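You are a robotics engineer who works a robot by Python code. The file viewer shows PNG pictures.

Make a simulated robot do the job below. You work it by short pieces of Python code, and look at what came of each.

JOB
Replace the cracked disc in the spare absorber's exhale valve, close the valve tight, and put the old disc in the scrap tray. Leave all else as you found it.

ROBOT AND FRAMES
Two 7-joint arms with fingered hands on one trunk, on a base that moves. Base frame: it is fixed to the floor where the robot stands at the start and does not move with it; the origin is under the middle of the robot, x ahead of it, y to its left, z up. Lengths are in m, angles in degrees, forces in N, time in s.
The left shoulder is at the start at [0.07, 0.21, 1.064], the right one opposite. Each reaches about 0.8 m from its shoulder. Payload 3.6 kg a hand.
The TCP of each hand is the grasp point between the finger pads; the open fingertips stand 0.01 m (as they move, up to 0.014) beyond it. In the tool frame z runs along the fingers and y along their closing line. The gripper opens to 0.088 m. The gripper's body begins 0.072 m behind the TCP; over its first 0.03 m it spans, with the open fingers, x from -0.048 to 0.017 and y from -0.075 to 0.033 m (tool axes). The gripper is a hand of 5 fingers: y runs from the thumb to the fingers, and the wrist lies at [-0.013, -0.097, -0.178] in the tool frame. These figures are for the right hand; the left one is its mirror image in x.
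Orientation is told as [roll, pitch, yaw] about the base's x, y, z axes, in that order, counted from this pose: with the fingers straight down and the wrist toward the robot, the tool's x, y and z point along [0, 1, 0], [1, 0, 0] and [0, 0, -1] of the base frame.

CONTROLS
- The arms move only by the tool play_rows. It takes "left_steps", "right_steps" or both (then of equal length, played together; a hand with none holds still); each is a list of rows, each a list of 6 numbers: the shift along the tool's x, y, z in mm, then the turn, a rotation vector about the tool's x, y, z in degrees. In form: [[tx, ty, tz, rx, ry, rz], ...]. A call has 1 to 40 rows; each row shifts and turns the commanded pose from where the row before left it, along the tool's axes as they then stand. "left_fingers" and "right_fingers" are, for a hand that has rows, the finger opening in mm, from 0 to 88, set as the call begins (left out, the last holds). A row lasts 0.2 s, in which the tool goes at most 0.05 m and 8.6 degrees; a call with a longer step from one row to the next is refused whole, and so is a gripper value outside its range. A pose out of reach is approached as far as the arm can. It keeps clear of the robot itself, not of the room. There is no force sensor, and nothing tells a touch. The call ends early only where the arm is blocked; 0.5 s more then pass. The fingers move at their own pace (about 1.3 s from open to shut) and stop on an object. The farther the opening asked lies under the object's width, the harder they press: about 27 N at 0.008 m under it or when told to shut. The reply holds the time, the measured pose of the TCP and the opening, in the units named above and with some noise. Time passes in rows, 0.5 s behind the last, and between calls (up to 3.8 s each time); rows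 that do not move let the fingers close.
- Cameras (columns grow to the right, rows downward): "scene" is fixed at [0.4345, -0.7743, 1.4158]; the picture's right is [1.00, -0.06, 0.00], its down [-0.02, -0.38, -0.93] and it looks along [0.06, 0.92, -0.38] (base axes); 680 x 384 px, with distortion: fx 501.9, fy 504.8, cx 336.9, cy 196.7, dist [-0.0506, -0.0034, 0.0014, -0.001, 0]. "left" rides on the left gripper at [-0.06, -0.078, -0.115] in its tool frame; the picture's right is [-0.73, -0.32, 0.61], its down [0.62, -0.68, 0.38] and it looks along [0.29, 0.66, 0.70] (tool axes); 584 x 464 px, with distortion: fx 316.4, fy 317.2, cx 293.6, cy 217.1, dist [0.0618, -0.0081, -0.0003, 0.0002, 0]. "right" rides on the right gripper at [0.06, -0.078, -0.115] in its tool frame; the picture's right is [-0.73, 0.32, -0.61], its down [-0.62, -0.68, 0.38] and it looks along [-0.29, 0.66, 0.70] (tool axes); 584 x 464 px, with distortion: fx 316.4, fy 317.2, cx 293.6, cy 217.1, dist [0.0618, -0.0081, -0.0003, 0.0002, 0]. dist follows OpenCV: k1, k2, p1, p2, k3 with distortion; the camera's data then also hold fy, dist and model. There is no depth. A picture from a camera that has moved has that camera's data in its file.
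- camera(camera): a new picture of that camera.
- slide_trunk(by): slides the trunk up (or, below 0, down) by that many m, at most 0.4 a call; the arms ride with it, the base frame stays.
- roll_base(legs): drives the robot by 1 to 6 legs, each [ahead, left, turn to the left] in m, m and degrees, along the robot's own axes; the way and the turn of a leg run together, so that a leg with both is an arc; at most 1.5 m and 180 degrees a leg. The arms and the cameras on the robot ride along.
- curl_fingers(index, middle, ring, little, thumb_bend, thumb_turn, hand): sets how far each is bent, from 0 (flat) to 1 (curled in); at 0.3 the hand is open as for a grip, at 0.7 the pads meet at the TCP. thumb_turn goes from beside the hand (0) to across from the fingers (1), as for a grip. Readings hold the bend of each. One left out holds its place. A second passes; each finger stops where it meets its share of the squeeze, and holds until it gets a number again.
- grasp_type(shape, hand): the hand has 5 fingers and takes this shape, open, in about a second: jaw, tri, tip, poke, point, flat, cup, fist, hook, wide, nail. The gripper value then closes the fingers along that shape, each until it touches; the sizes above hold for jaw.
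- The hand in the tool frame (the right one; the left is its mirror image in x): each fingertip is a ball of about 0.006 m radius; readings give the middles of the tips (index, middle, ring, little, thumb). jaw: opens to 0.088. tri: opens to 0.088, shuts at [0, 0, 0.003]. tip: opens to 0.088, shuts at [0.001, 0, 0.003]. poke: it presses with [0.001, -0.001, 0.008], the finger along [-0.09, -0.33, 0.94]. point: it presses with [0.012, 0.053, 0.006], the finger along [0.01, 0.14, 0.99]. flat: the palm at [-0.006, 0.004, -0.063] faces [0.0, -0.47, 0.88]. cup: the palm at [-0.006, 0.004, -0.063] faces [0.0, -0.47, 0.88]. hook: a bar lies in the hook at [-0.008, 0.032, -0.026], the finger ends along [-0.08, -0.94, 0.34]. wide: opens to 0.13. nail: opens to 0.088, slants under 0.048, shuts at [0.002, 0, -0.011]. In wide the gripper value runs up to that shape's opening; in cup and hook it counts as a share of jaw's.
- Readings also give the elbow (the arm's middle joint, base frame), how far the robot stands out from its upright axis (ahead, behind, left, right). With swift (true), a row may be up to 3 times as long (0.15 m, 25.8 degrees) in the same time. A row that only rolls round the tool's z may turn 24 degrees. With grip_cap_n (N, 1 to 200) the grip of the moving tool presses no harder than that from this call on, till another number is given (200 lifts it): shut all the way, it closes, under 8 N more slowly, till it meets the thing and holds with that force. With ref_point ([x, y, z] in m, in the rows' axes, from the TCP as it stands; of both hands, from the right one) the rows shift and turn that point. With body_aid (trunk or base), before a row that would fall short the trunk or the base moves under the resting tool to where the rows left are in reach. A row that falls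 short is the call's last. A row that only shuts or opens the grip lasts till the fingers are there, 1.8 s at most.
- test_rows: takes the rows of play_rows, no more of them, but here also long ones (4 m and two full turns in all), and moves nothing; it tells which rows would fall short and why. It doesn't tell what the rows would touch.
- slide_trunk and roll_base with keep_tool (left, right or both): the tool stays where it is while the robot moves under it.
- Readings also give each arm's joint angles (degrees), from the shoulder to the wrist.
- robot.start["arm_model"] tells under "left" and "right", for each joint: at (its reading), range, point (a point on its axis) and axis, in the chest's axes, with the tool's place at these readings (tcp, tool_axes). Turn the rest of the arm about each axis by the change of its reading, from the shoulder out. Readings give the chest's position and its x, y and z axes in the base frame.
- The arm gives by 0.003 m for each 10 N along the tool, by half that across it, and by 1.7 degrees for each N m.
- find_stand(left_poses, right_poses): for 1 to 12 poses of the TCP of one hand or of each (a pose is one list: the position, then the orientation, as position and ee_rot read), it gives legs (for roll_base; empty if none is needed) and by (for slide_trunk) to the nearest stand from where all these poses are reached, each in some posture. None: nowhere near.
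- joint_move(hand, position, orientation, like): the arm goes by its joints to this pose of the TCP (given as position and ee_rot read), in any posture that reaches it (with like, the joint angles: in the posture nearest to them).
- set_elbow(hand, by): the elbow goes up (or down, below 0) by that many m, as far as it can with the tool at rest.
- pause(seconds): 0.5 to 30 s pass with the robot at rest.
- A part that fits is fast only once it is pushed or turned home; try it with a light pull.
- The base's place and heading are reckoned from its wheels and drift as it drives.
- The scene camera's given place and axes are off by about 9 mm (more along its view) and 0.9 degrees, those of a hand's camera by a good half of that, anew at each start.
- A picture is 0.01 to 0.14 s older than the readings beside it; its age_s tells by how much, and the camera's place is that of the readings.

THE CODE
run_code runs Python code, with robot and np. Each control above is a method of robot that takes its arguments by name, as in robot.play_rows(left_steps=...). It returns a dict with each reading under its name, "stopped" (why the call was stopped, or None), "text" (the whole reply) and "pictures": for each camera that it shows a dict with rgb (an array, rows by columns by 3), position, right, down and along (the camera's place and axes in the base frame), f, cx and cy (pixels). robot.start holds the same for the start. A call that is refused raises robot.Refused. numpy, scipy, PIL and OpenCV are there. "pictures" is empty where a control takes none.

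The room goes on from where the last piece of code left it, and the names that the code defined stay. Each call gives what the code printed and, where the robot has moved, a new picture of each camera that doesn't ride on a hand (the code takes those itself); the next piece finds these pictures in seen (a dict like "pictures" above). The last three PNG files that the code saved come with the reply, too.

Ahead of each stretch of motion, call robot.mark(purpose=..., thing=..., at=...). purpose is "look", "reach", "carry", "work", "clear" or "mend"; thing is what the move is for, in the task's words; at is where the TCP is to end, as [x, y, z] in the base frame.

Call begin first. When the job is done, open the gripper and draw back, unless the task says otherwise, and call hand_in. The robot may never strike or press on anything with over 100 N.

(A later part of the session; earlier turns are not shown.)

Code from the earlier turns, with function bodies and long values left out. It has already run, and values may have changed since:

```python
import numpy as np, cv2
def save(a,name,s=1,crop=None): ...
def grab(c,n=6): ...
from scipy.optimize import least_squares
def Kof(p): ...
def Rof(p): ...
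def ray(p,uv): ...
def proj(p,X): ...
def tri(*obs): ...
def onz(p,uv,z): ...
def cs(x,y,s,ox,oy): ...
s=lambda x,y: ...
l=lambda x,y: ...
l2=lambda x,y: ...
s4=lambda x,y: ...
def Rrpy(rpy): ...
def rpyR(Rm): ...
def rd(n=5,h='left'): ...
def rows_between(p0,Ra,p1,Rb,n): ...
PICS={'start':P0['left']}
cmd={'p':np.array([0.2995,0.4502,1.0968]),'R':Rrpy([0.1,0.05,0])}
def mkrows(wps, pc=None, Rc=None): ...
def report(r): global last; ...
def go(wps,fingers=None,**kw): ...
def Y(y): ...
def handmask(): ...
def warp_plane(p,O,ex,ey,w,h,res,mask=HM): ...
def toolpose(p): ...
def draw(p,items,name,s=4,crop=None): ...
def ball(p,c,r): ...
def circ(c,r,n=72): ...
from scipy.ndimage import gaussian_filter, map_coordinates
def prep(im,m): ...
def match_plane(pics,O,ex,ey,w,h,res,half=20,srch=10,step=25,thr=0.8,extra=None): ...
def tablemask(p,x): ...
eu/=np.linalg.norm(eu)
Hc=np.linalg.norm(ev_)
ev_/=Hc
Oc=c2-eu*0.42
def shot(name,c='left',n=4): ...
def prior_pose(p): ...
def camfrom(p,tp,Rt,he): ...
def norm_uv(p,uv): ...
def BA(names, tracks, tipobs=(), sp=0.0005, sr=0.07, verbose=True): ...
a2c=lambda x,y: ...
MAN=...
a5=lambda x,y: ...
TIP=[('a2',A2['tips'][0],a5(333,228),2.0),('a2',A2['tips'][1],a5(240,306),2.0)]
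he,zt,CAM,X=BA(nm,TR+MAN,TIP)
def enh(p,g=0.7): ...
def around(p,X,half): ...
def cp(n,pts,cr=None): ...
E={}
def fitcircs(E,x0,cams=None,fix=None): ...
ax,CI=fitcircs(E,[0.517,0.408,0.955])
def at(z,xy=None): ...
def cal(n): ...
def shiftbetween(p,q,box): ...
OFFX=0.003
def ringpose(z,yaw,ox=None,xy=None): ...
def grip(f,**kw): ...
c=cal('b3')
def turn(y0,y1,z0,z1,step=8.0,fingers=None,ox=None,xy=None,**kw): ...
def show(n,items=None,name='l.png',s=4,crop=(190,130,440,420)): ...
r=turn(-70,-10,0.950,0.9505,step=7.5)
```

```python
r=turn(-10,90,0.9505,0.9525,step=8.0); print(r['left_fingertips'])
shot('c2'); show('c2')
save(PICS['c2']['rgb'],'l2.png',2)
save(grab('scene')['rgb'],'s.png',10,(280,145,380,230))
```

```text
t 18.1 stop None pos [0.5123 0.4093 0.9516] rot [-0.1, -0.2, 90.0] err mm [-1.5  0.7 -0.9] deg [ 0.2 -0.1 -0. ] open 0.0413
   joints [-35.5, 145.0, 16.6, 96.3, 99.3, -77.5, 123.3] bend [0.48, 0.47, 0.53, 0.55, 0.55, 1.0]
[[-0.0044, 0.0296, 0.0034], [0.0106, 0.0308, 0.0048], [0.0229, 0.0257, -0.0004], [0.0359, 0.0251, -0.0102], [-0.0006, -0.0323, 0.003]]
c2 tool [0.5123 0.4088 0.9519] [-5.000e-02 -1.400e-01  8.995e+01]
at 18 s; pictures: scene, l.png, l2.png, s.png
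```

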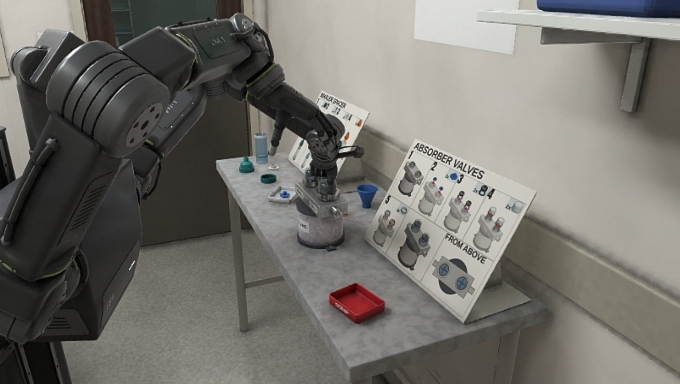

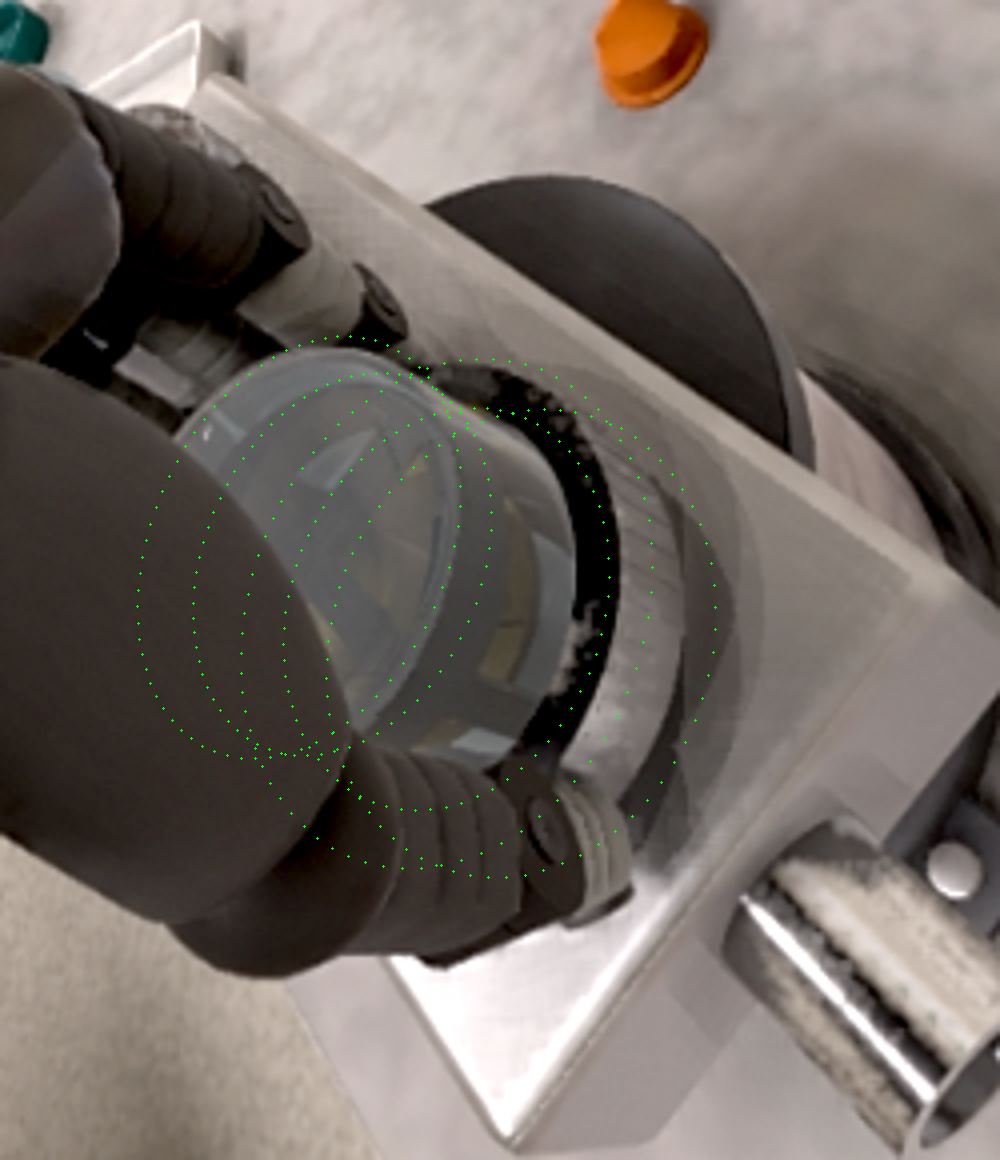

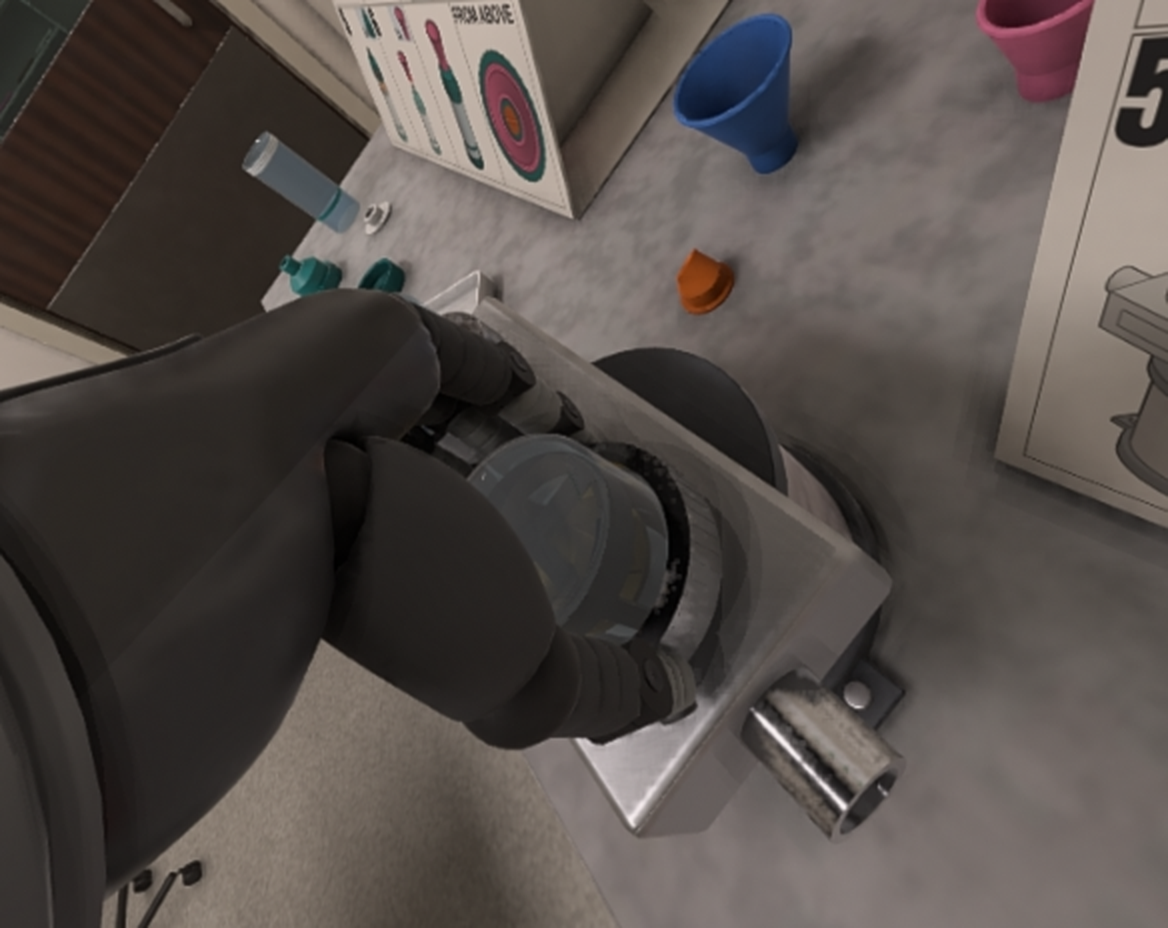

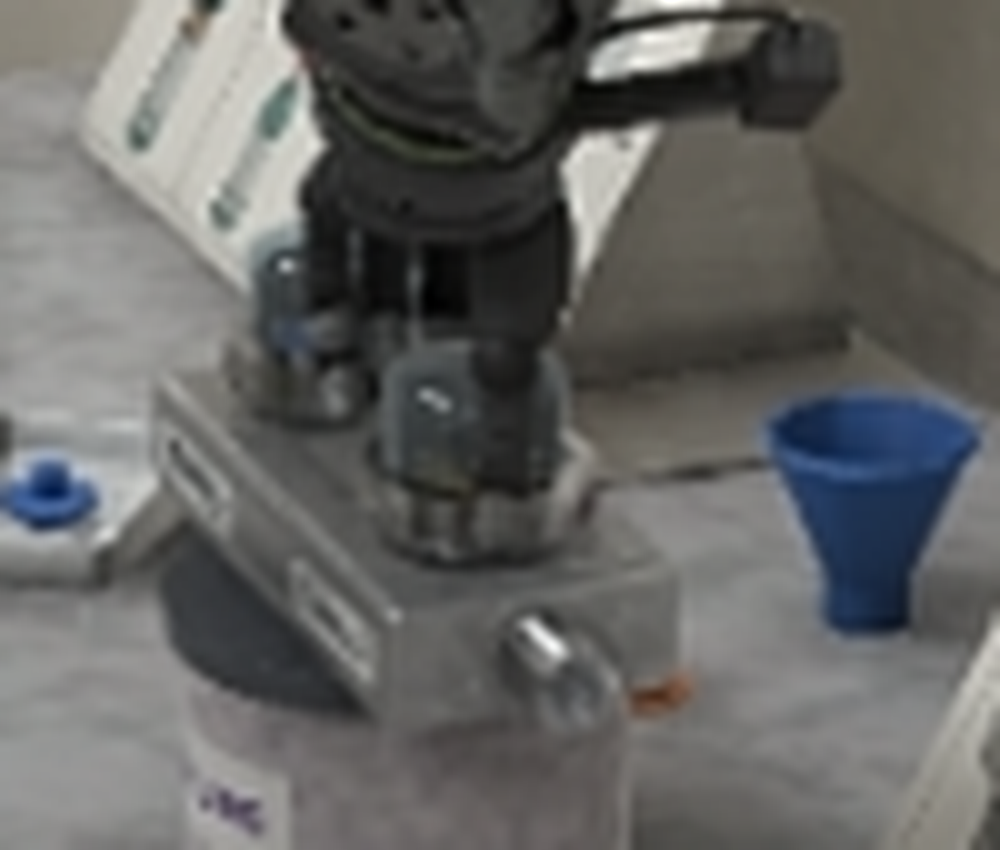

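```python
def absorber_mask(p):
    # image-space mask of the absorber, from a rough model
    m=np.ones(p['rgb'].shape[:2],np.uint8)*255
    u=np.array([-0.310,0.951,0]);v=np.array([0.951,0.310,0]); C=np.array([0.4945,0.4578,0])
    hulls=[np.vstack([circ(C+[0,0,z],0.072) for z in (0.797,0.90)]),
           np.array([C+a*u+b*v+[0,0,z] for a in(-0.125,0.125) for b in(-0.04,0.04) for z in(0.895,0.935)]),
           np.vstack([circ(C-0.052*u+[0,0,z],0.032) for z in (0.93,0.985)]),np.vstack([circ(C+0.052*u+[0,0,z],0.032) for z in (0.93,0.985)])]
    for H in hulls:
        Xc=(H-p['position'])@Rof(p).T; ok=Xc[:,2]>0.02
        uv=np.c_[p['f']*Xc[ok,0]/Xc[ok,2]+p['cx'],p['fy']*Xc[ok,1]/Xc[ok,2]+p['cy']]
        cv2.fillConvexPoly(m,cv2.convexHull(np.clip(uv,-3000,3000).astype(np.int32)),0)
    return cv2.erode(m,np.ones((5,5),np.uint8))
def tablemask2(p,x):
    im=x[0].astype(float); g=im.mean(2)
    sat=(im.max(2)-im.min(2))/np.maximum(g,1)
    m=((g>70)&(g<160)&(sat<0.18)).astype(np.uint8)*255
    h,w=g.shape; jj,ii=np.mgrid[0:h,0:w]
    m[(jj-(585-(ii-280)*0.335))>-12]=0
    m[(ii>460)&(jj<(215-(ii-560)*0.36))]=0
    return m&cv2.remap(absorber_mask(p),x[2],x[3],cv2.INTER_NEAREST)
def calibrate(nm,man=MAN):
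    pics=[cal(n) if n not in CAM else CAM[n] for n in nm]
    tt,W=match_plane(pics,[0.85,0.95,zt],[0,-1,0],[-1,0,0],1000,600,0.001,extra=tablemask2,step=20,half=16,thr=0.75,srch=8)
    tc,Wc=match_plane(pics,Oc,eu,ev_,420,int(Hc*1000),0.001,step=20,half=16,thr=0.8,extra=lambda p,x:cv2.remap(absorber_mask(p),x[2],x[3],cv2.INTER_NEAREST))
    TR=[('table',{nm[i]:uv for i,uv in tr.items()},0.5) for X,tr in tt]+[('free',{nm[i]:uv for i,uv in tr.items()},0.5) for X,tr in tc]
    print({n:sum(n in t[1] for t in TR) for n in nm})
    return BA(nm,TR+man,TIP)
z4=lambda x,y:cs(x,y,4,190,130)
MAN=[('free',{'a0':l(833,337),'a1':l2(774,438),'a2':a2c(771,177),'b0':z4(657,277),'b2':z4(624,266),'b3':z4(620,262),'c1':z4(908,497)},1.0),('free',{'a0':l(276,1090),'a1':l2(665,859)},0.7),('free',{'a0':l(533,1098),'a1':l2(735,776)},0.7),('free',{'a0':l(880,635),'a1':l2(790,534),'c2':z4(955,870)},0.7)]
nm=['a0','a1','a2','b0','b1','b2','b3','c1','c2']
he,zt,CAM2,X=calibrate(nm,MAN); CAM.update(CAM2); print(X[-4:])
ax,CI=fitcircs(E,[0.517,0.408,0.955])
ims=[draw(enh(CAM[n]),[(circ([*ax,z],r_),(0,255,0)) for z,r_ in CI.values()],None,4,(230,200,380,350)) for n in ('b3','c1','c2')]
save(np.hstack(ims),'w.png')
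```

```text
{'a0': 147, 'a1': 137, 'a2': 110, 'b0': 55, 'b1': 51, 'b2': 55, 'b3': 55, 'c1': 82, 'c2': 7}
he t mm [ 1.21  0.02 -2.1 ] +- [0.55 0.52 1.08] r deg [ 0.27 -0.16 -0.33] +- [0.07 0.07 0.17] table 0.7975 0.0013
median px 0.061
a0 [-0.46  0.17 -0.41] [0.   0.09 0.  ]
a1 [ 0.15  0.38 -0.26] [0.01 0.03 0.04]
a2 [ 0.12 -0.59 -0.19] [-0.    0.02  0.01]
b0 [-0.08  0.05  0.29] [-0.01 -0.01 -0.02]
b1 [-0.1  -0.2   0.12] [-0.01  0.01  0.04]
b2 [-0.06  0.17 -0.08] [-0.01 -0.   -0.01]
b3 [-0.03  0.18 -0.15] [-0.01 -0.01 -0.02]
c1 [ 0.28 -0.04  0.7 ] [ 0.01 -0.07  0.  ]
c2 [ 0.19 -0.11 -0.02] [-0.   -0.01 -0.03]
[[0.48537547 0.36148397 0.93239365]
 [0.42953343 0.53184438 0.9293906 ]
 [0.46996707 0.52699456 0.80251283]
 [0.51560365 0.38934783 0.80526116]]
axis [0.5097 0.4089] rms 0.47 {'cage_top': (np.float64(0.9704), np.float64(0.0207)), 'dome_top': (np.float64(0.9773), np.float64(0.0223)), 'ring_bot': (np.float64(0.938), np.float64(0.0288)), 'ring_top': (np.float64(0.9537), np.float64(0.0293)), 'dome_ring': (np.float64(0.9522), np.float64(0.0234))}
at 18 s; pictures: w.png
```

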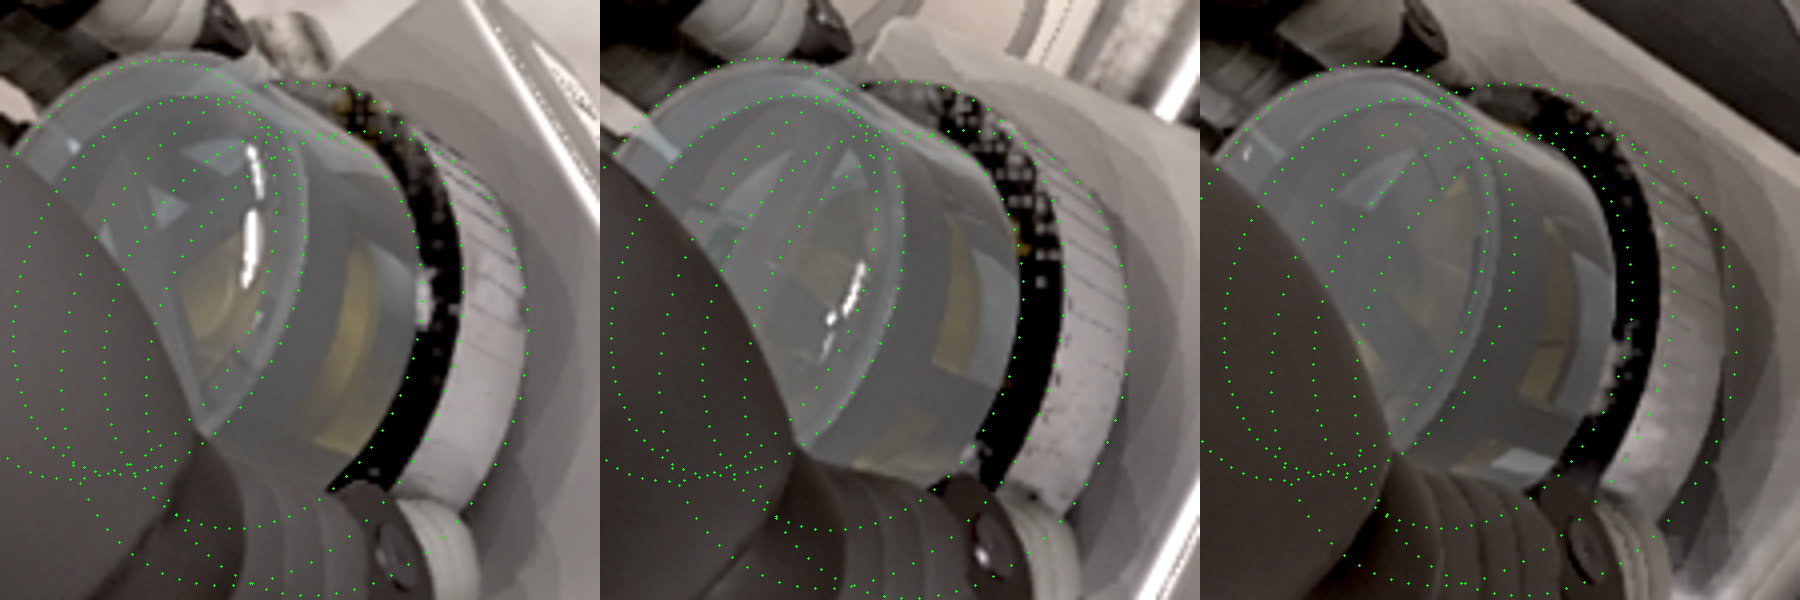

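```python
def enh2(p,lo,hi,g=0.8):
    q=dict(p); q['rgb']=(255*np.clip((p['rgb'].astype(float)-lo)/(hi-lo),0,1)**g).astype(np.uint8); return q
CR=((230,200,380,350),7)
for n in ('b3','c1','c2'): draw(enh2(CAM[n],25,125),[],n+'.png',CR[1],CR[0])
```

```text
at 18 s; pictures: b3.png, c1.png, c2.png
```

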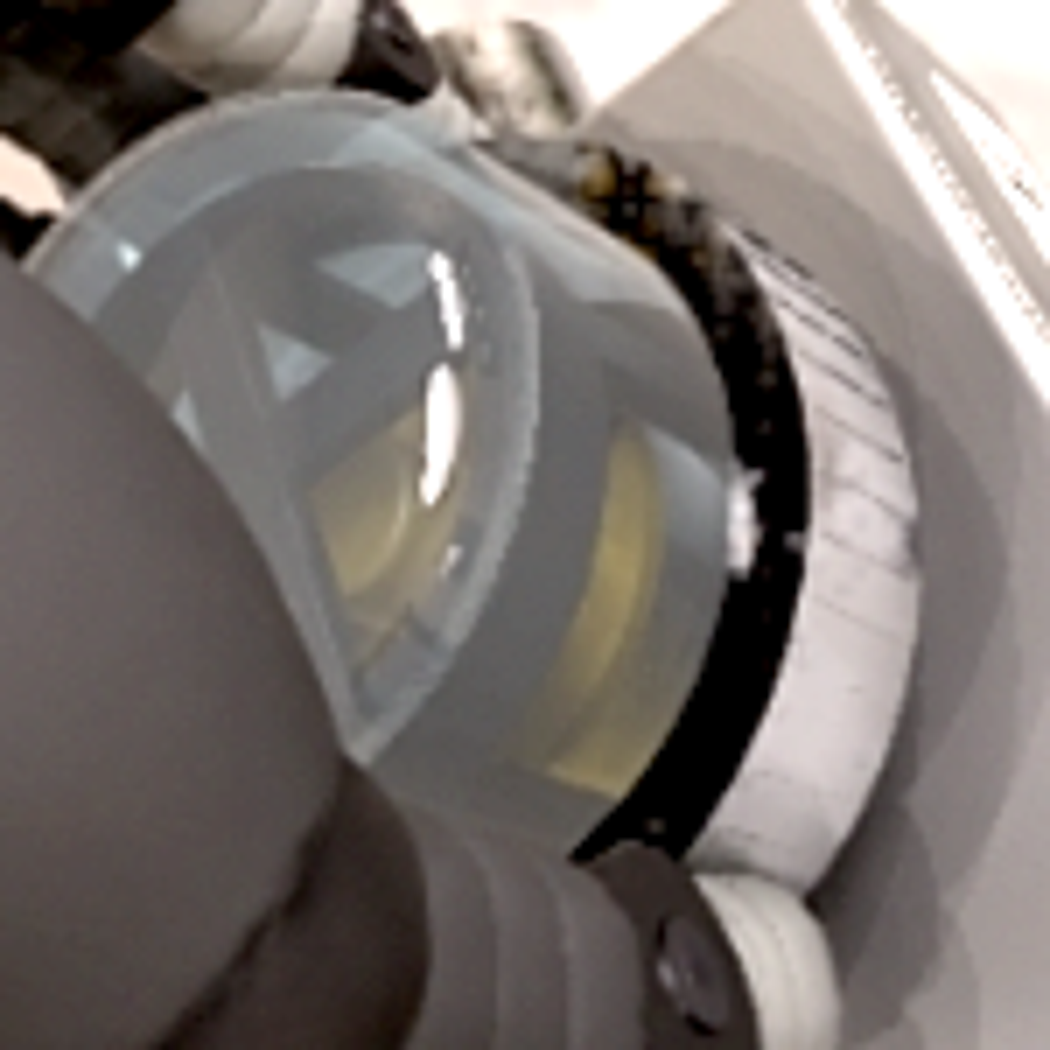

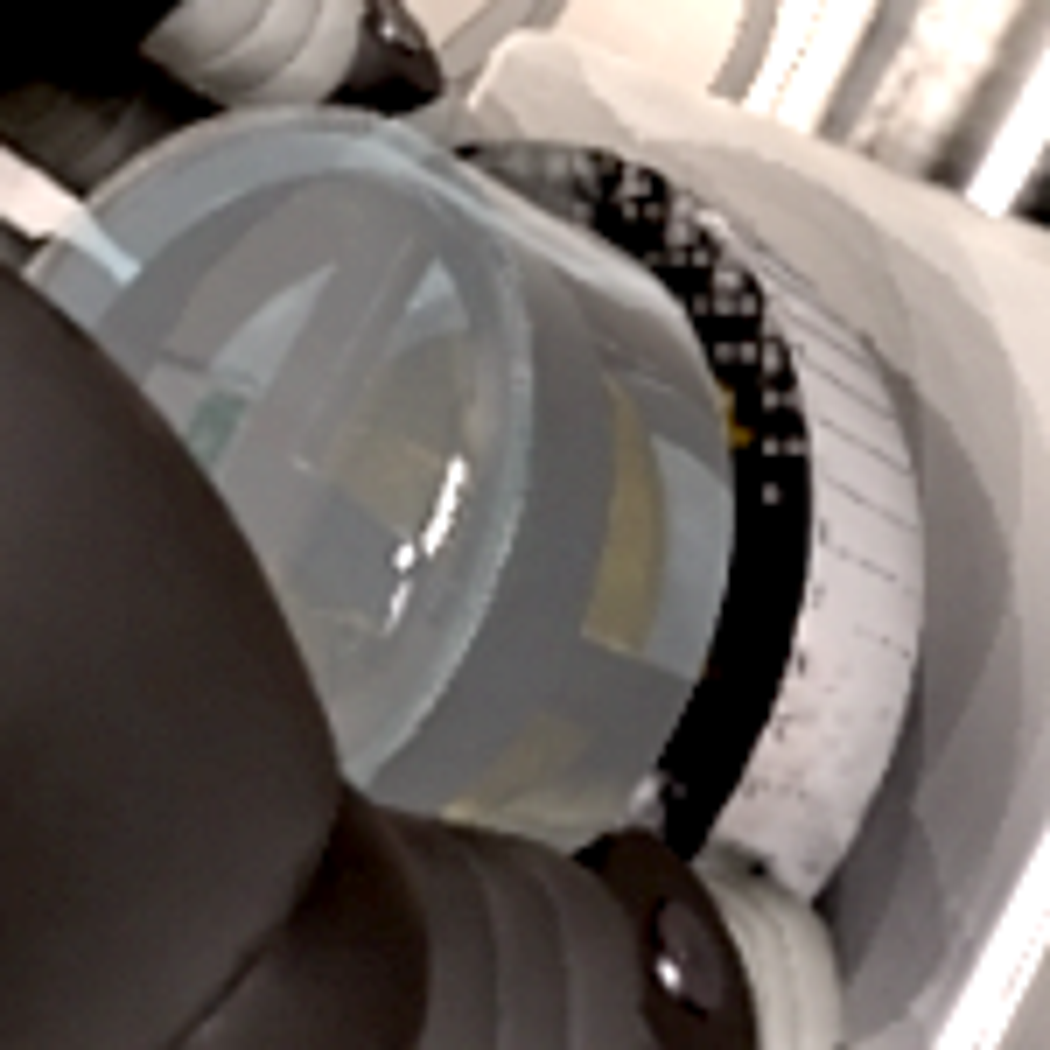

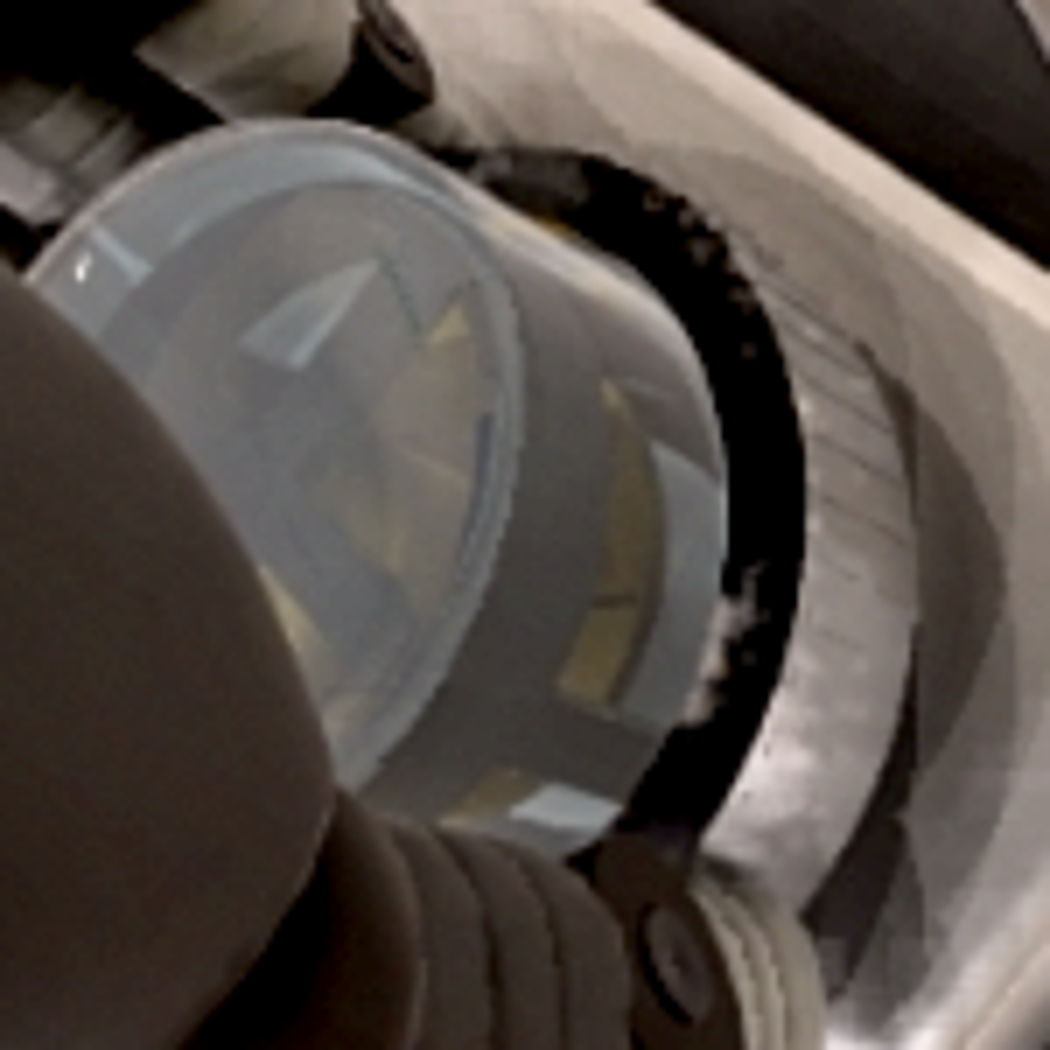

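```python
AX=np.array([0.5098,0.4088])
r=go([(*ringpose(0.9555,90),2)]); print(r['left_fingertips'])
shot('c3'); cal('c3'); print(CAM['c3']['tool'][0])
print(shiftbetween(PICS['c2'],PICS['c3'],(360,340,450,420)),shiftbetween(PICS['c2'],PICS['c3'],(335,240,356,310)),shiftbetween(PICS['c2'],PICS['c3'],(240,212,300,250)))
draw(enh2(CAM['c3'],25,125),[],'l.png',CR[1],CR[0])
```

```text
t 18.8 stop None pos [0.5122 0.4093 0.9521] rot [0.0, -0.1, 89.9] err mm [-0.6  0.5 -3.4] deg [ 0.1 -0.  -0.1] open 0.0413
   joints [-35.1, 144.9, 16.6, 96.5, 99.4, -77.6, 123.2] bend [0.48, 0.47, 0.53, 0.55, 0.55, 1.0]
[[-0.0044, 0.0296, 0.0034], [0.0106, 0.0308, 0.0048], [0.0229, 0.0257, -0.0004], [0.0359, 0.0251, -0.0102], [-0.0006, -0.0323, 0.003]]
[0.51190948 0.40854709 0.95211144]
(array([ 0.57, -0.11], dtype=float32), 0.99) (array([0.72, 0.47], dtype=float32), 0.979) (array([0.47, 0.41], dtype=float32), 0.932)
at 19 s; pictures: scene, l.png
```

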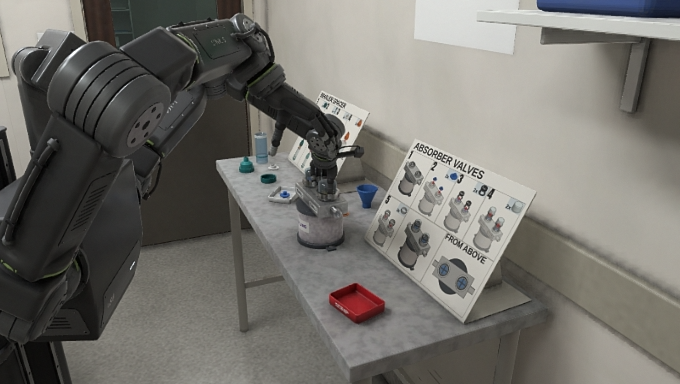

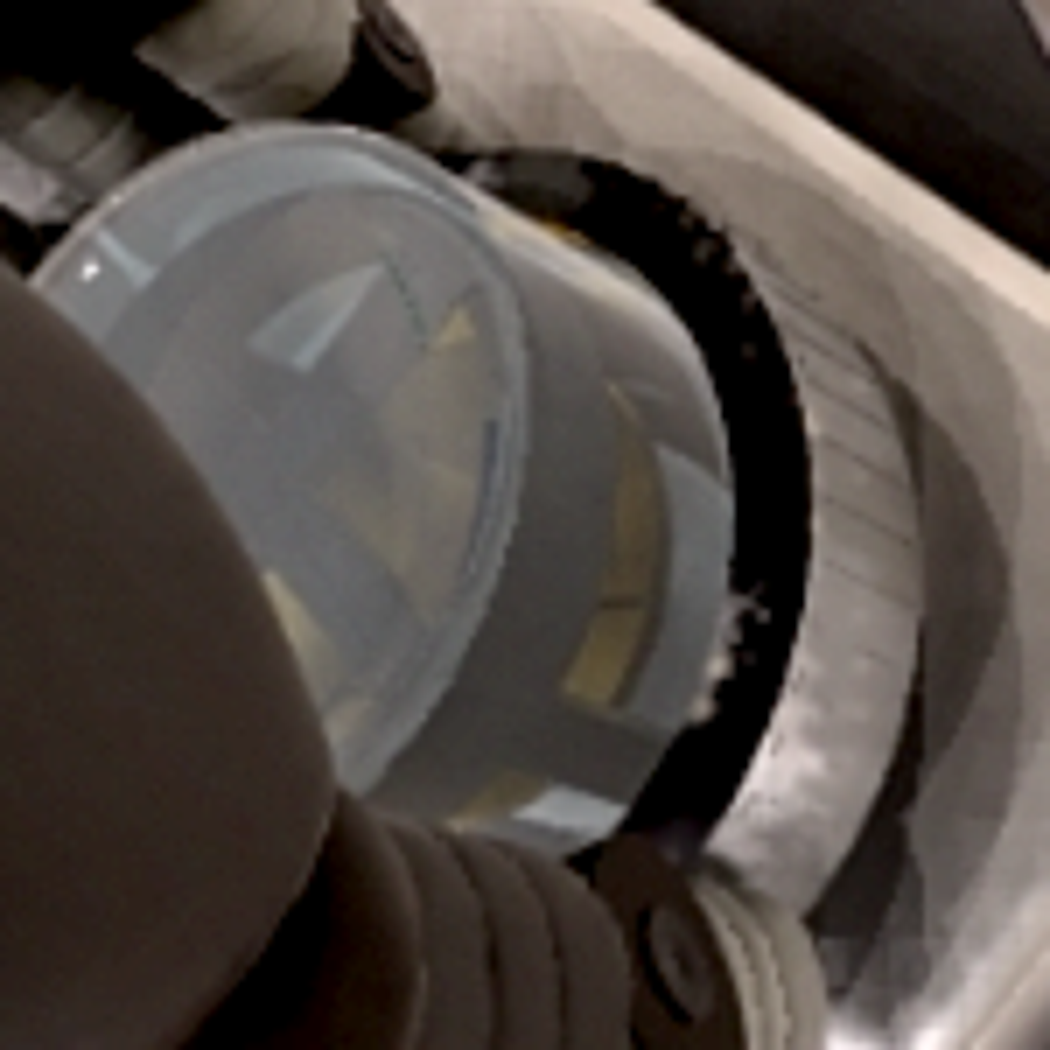

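```python
def swing(y0,y1,z,n=12,fingers=None):
    a=dict(left_steps=[[0,0,0,0,0,-(y1-y0)/n]]*n,ref_point=[OFFX,0,0])
    if fingers is not None: a['left_fingers']=fingers
    r=robot.play_rows(**a); cmd['p'],cmd['R']=ringpose(z,y1); report(r)
    if r['stopped']: print(r['text'])
    return r
robot.mark(purpose='work',thing='ring of the exhale valve',at=ringpose(0.9515,-70)[0].tolist())
r=go([(*ringpose(0.9515,90),1),(*ringpose(0.9515,90),2)],fingers=76); print(r['left_fingertips'])
if r['left_opening']<0.068: r=grip(76)
r=swing(90,-70,0.9515)
shot('d0'); show('d0')
```

```text
t 20.1 stop None pos [0.5113 0.4085 0.9525] rot [-0.1, 0.0, 89.7] err mm [-1.5 -0.3  1. ] deg [-0.  -0.1 -0.3] open 0.0762
   joints [-35.3, 144.8, 16.5, 96.4, 99.4, -77.4, 123.0] bend [0.34, 0.34, 0.36, 0.37, 0.37, 0.98]
[[-0.0047, 0.0459, 0.0022], [0.01, 0.0459, 0.003], [0.0239, 0.0434, 0.0012], [0.0357, 0.0428, -0.0129], [0.0004, -0.045, 0.0029]]
t 23.2 stop None pos [0.5047 0.4066 0.9531] rot [-0.3, -0.4, -70.0] err mm [-2.3 -1.2  1.6] deg [-0.48  0.15 -0.  ] open 0.074
   joints [-46.5, 114.8, 39.1, 75.1, 145.1, -73.3, -75.8] bend [0.36, 0.35, 0.36, 0.37, 0.37, 0.98]
d0 tool [0.5054 0.4069 0.9529] [ -0.26  -0.27 -70.05]
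at 23 s; pictures: scene, l.png
```

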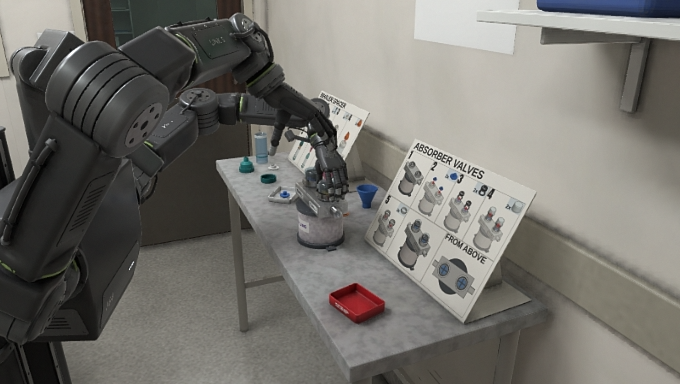

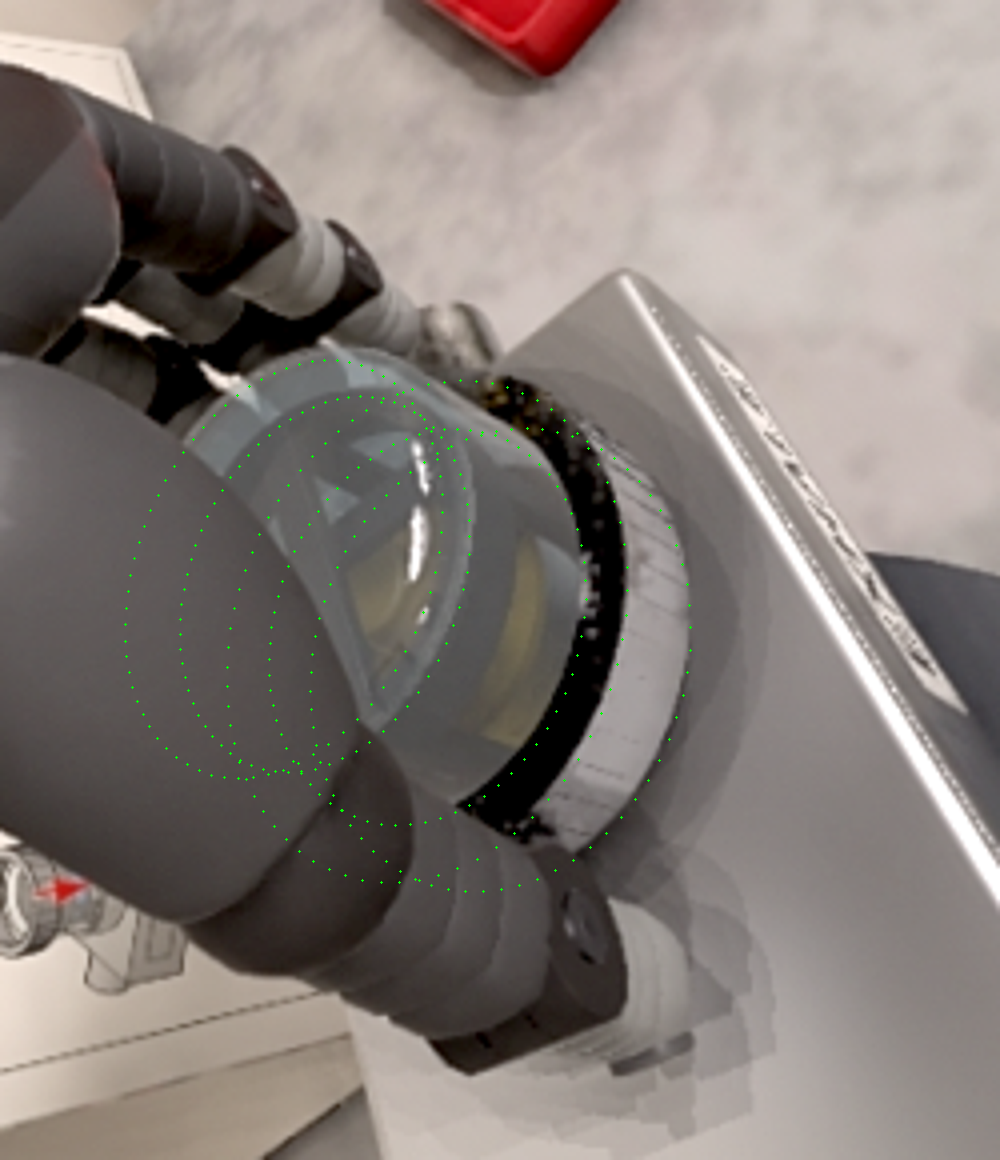

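```python
def edgepts(c,cen,r_,angs,pol,w=4,minstr=3):
    g=gaussian_filter(c['rgb'].astype(float).mean(2),0.6); out=[]
    for a in np.radians(angs):
        X=np.array(cen)+r_*np.array([np.cos(a),np.sin(a),0]); T=X+1e-4*np.array([-np.sin(a),np.cos(a),0]); Oo=X+1e-4*np.array([np.cos(a),np.sin(a),0])
        u,ut,uo=proj(c,[X,T,Oo]); t=(ut-u)/np.linalg.norm(ut-u); n=np.array([t[1],-t[0]]); n*=np.sign(n@(uo-u))
        s_=np.arange(-w,w+0.01,0.1); pr=np.mean([map_coordinates(g,[(u[1]+s_*n[1]+k*t[1]),(u[0]+s_*n[0]+k*t[0])],order=3) for k in(-1,0,1)],0)
        d=np.gradient(pr,0.1)*pol; j=d.argmax()
        if d[j]>minstr and 1<j<len(s_)-2: out.append(u+s_[j]*n)
    return np.array(out)
def fit1(c,pts,cen,r_,free):
    rs=[ray(c,u) for u in pts]; x0=np.array([*cen,r_]); idx=['xyzr'.index(k) for k in free]
    def res(v):
        x=x0.copy(); x[idx]=v
        return np.array([(np.hypot(*((o+d*(x[2]-o[2])/d[2])[:2]-x[:2]))-x[3])*1000 for o,d in rs])
    sol=least_squares(res,x0[idx],loss='soft_l1',f_scale=0.2,x_scale=0.001); x=x0.copy(); x[idx]=sol.x
    return x.round(4),round(float(np.median(np.abs(sol.fun))),2),len(pts)
def camang(c,xy): d=c['position'][:2]-np.array(xy); return np.degrees(np.arctan2(d[1],d[0]))
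def ringz(n):
    c=CAM[n]; a0=camang(c,ax)
    pc=edgepts(c,[*ax,CI['cage_top'][0]],CI['cage_top'][1],a0+np.arange(0,85,4),-1,w=5,minstr=1.5)
    pc2=edgepts(c,[*ax,CI['cage_top'][0]],CI['cage_top'][1],a0+np.arange(115,165,4),1,w=4,minstr=1.0)
    f=fit1(c,np.vstack([pc,pc2]),[*ax,CI['cage_top'][0]],CI['cage_top'][1],'xy')
    pr=edgepts(c,[*ax,CI['ring_top'][0]],CI['ring_top'][1],a0+np.arange(10,75,3),1,w=7)
    g=fit1(c,pr,[*f[0][:2],CI['ring_top'][0]],CI['ring_top'][1],'z')
    print(n,'cage',f,'ring',g)
cal('d0')
for n in ['b0','b2','b3','c1','c2','c3','d0']: ringz(n)
```

```text
b0 cage (array([0.5096, 0.4077, 0.9704, 0.0207]), 0.23, 33) ring (array([0.5096, 0.4077, 0.9536, 0.0293]), 0.27, 22)
b2 cage (array([0.5091, 0.4075, 0.9704, 0.0207]), 0.28, 28) ring (array([0.5091, 0.4075, 0.9551, 0.0293]), 0.5, 22)
b3 cage (array([0.5091, 0.4074, 0.9704, 0.0207]), 0.23, 28) ring (array([0.5091, 0.4074, 0.955 , 0.0293]), 0.44, 22)
c1 cage (array([0.51  , 0.4085, 0.9704, 0.0207]), 0.27, 33) ring (array([0.51  , 0.4085, 0.9545, 0.0293]), 0.21, 22)
c2 cage (array([0.5082, 0.41  , 0.9704, 0.0207]), 0.26, 34) ring (array([0.5082, 0.41  , 0.9534, 0.0293]), 0.06, 22)
c3 cage (array([0.5077, 0.4095, 0.9704, 0.0207]), 0.31, 34) ring (array([0.5077, 0.4095, 0.9533, 0.0293]), 0.05, 22)
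d0 cage (array([0.509 , 0.407 , 0.9704, 0.0207]), 0.23, 28) ring (array([0.509 , 0.407 , 0.9549, 0.0293]), 0.33, 22)
at 23 s; pictures: none, as the robot has not moved
```

```python
def unroll(c,xy,r_,a0,a1,z0,z1,res=0.0001):
    a=np.radians(np.arange(a0,a1,np.degrees(res/r_))); z=np.arange(z1,z0,-res)
    A_,Z_=np.meshgrid(a,z); X=np.c_[xy[0]+r_*np.cos(A_.ravel()),xy[1]+r_*np.sin(A_.ravel()),Z_.ravel()]
    uv=proj(c,X).reshape(*A_.shape,2).astype(np.float32)
    return cv2.remap(c['rgb'],uv[...,0],uv[...,1],cv2.INTER_CUBIC)
a0=camang(CAM['b2'],ax); print(a0)
ims=[unroll(enh2(CAM[n],20,140),ax,0.0288,a0-30,a0+90,0.925,0.975,0.00008) for n in ('b2','d0')]
save(np.hstack(ims),'w.png')
ims=[draw(enh2(CAM[n],20,140),[],None,6,(290,200,400,360)) for n in ('b2','d0')]
save(np.hstack(ims),'w2.png')
```

```text
148.45917861654047
at 23 s; pictures: w.png, w2.png
```

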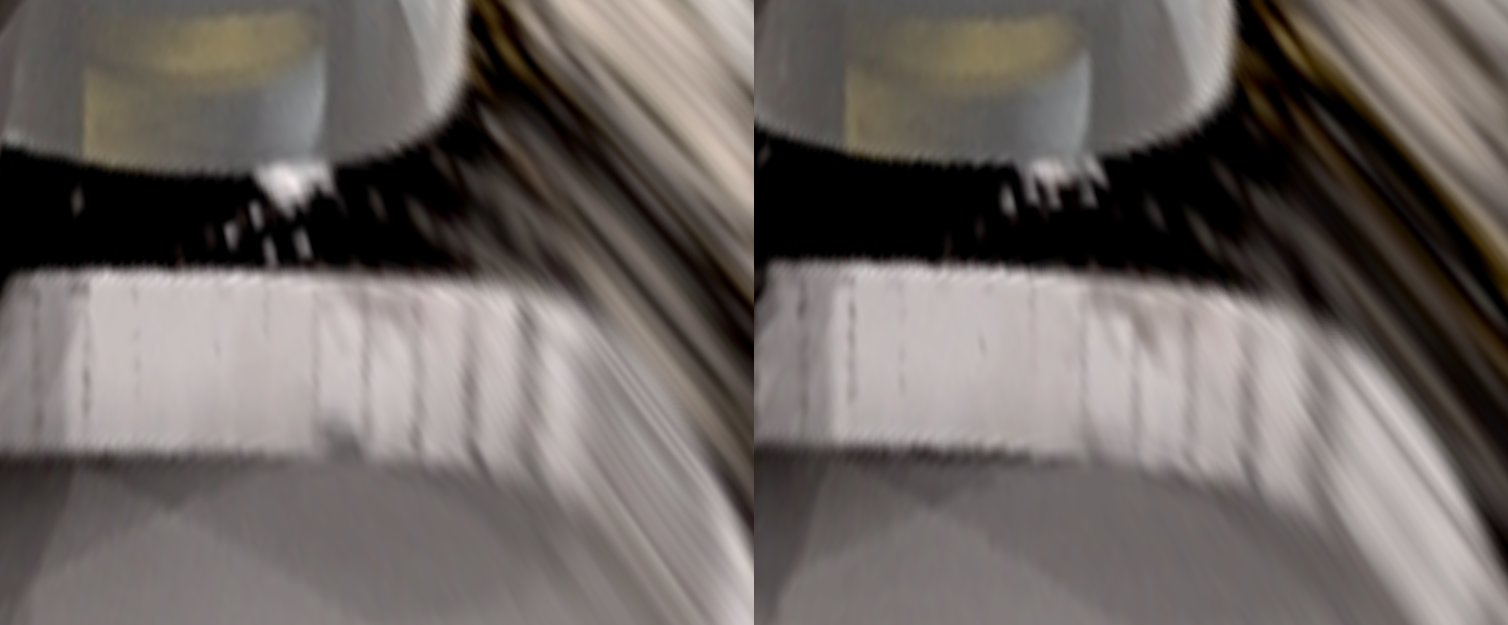

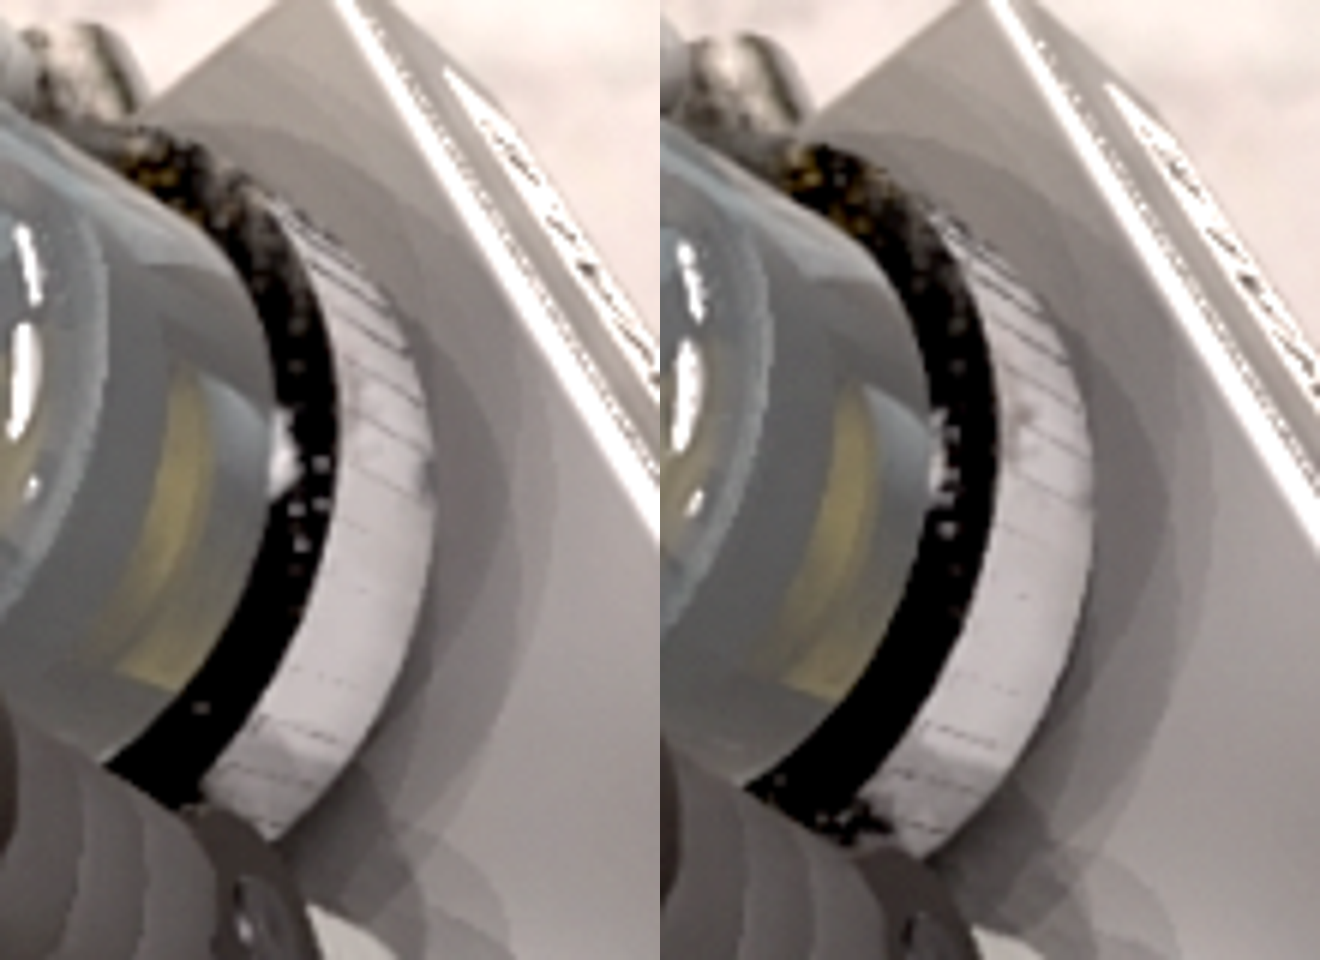

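```python
robot.mark(purpose='work',thing='ring of the exhale valve',at=ringpose(0.955,90)[0].tolist())
r=go([(*ringpose(0.950,-70),1)],fingers=70)
r=grip(0)
shot('d1'); cal('d1')
r=turn(-70,90,0.9505,0.9555,step=8.0); print(r['left_fingertips'])
shot('d2'); show('d2'); ringz('d1'); ringz('d2')
```

```text
t 24.0 stop None pos [0.5054 0.4065 0.9518] rot [-0.5, -0.2, -70.0] err mm [-1.6 -1.3  1.8] deg [-0.36  0.4  -0.  ] open 0.071
   joints [-46.5, 114.7, 39.0, 75.3, 144.9, -73.1, -75.7] bend [0.39, 0.38, 0.38, 0.39, 0.37, 0.99]
t 25.9 stop None pos [0.5056 0.4062 0.9516] rot [-0.5, -0.2, -70.0] err mm [-1.4 -1.6  1.6] deg [-0.36  0.4  -0.  ] open 0.0443
   joints [-46.6, 114.7, 39.0, 75.3, 144.9, -73.1, -75.7] bend [0.48, 0.47, 0.51, 0.54, 0.53, 0.99]
   tips [[-0.0047, 0.0302, 0.0037], [0.0098, 0.0326, 0.0027], [0.0237, 0.0274, -0.0008], [0.0356, 0.025, -0.0096], [-0.0008, -0.0319, 0.003]]
t 30.4 stop None pos [0.5117 0.4087 0.9529] rot [-0.1, 0.3, 90.1] err mm [-1.1 -0.1 -2.6] deg [-0.3 -0.1  0.1] open 0.0416
   joints [-34.8, 144.8, 16.5, 96.4, 99.8, -77.5, 122.9] bend [0.48, 0.47, 0.52, 0.54, 0.55, 0.99]
[[-0.0057, 0.0296, 0.0028], [0.0093, 0.0322, 0.0031], [0.0224, 0.0258, 0.0002], [0.0356, 0.025, -0.0096], [-0.0008, -0.0319, 0.003]]
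d2 tool [0.5123 0.4084 0.9533] [-1.000e-02  3.700e-01  9.011e+01]
d1 cage (array([0.5098, 0.4068, 0.9704, 0.0207]), 0.19, 28) ring (array([0.5098, 0.4068, 0.9548, 0.0293]), 0.26, 22)
d2 cage (array([0.508 , 0.4097, 0.9704, 0.0207]), 0.55, 25) ring (array([0.508 , 0.4097, 0.9552, 0.0293]), 0.12, 22)
at 30 s; pictures: scene, l.png
```

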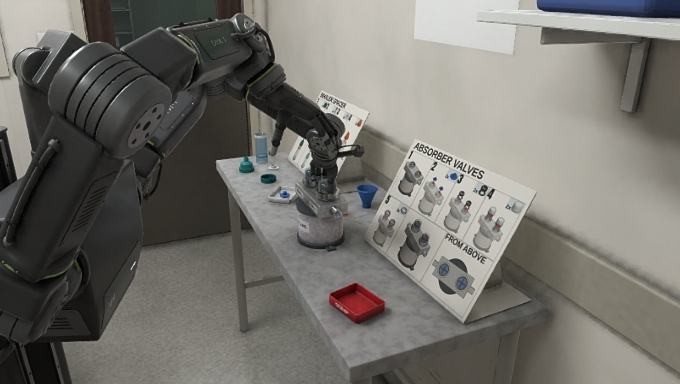

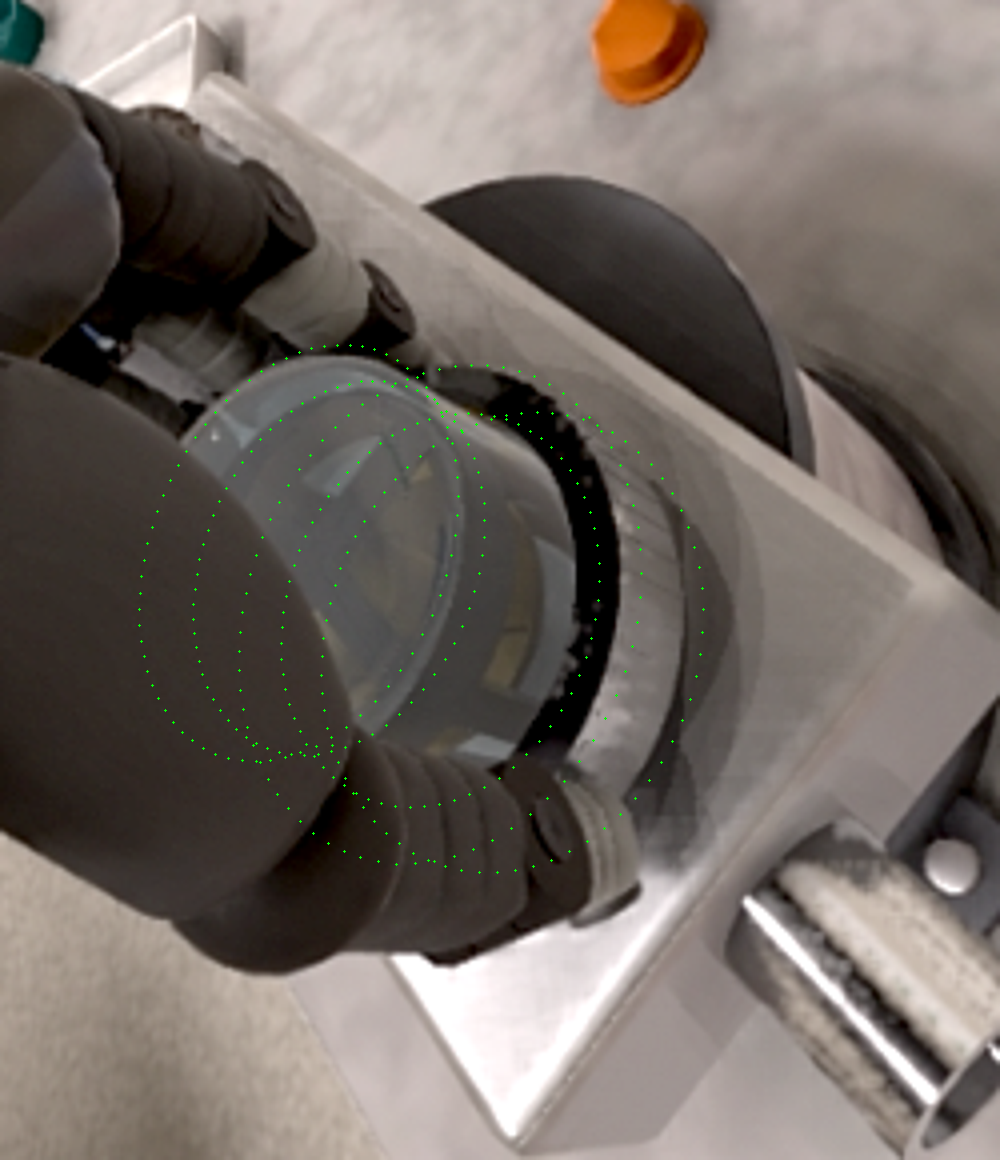

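```python
r=go([(*ringpose(0.958,90),2)]); print(r['left_fingertips'])
shot('d3'); cal('d3'); print(CAM['d3']['tool'][0])
def cmp(a,b): print('port',shiftbetween(PICS[a],PICS[b],(360,340,450,420)),'ring',shiftbetween(PICS[a],PICS[b],(335,240,356,310)),'dome',shiftbetween(PICS[a],PICS[b],(240,212,300,250)))
cmp('d2','d3'); cmp('c3','d3'); ringz('d3')
ims=[draw(enh2(CAM[n],20,125),[],None,5,(230,200,380,350)) for n in ('c3','d3')]
save(np.hstack(ims),'w2.png')
```

```text
t 31.0 stop None pos [0.5119 0.4087 0.9532] rot [0.1, 0.3, 90.3] err mm [-0.9 -0.1 -4.8] deg [-0.3  0.1  0.3] open 0.0416
   joints [-34.9, 145.0, 16.5, 96.1, 100.1, -77.7, 122.8] bend [0.48, 0.47, 0.52, 0.54, 0.55, 0.99]
[[-0.0057, 0.0296, 0.0028], [0.0093, 0.0322, 0.0031], [0.0224, 0.0258, 0.0002], [0.0356, 0.025, -0.0096], [-0.0008, -0.0319, 0.003]]
[0.51246693 0.40895495 0.95381771]
port (array([-0.42,  0.58], dtype=float32), 0.981) ring (array([-0.07,  0.29], dtype=float32), 0.991) dome (array([0.15, 0.53], dtype=float32), 0.991)
port (array([-0.88,  0.75], dtype=float32), 0.982) ring (array([-0.84,  1.05], dtype=float32), 0.99) dome (array([1.11, 1.58], dtype=float32), 0.952)
d3 cage (array([0.5097, 0.4104, 0.9704, 0.0207]), 0.71, 21) ring (array([0.5097, 0.4104, 0.9584, 0.0293]), 0.72, 22)
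at 31 s; pictures: scene, w2.png
```

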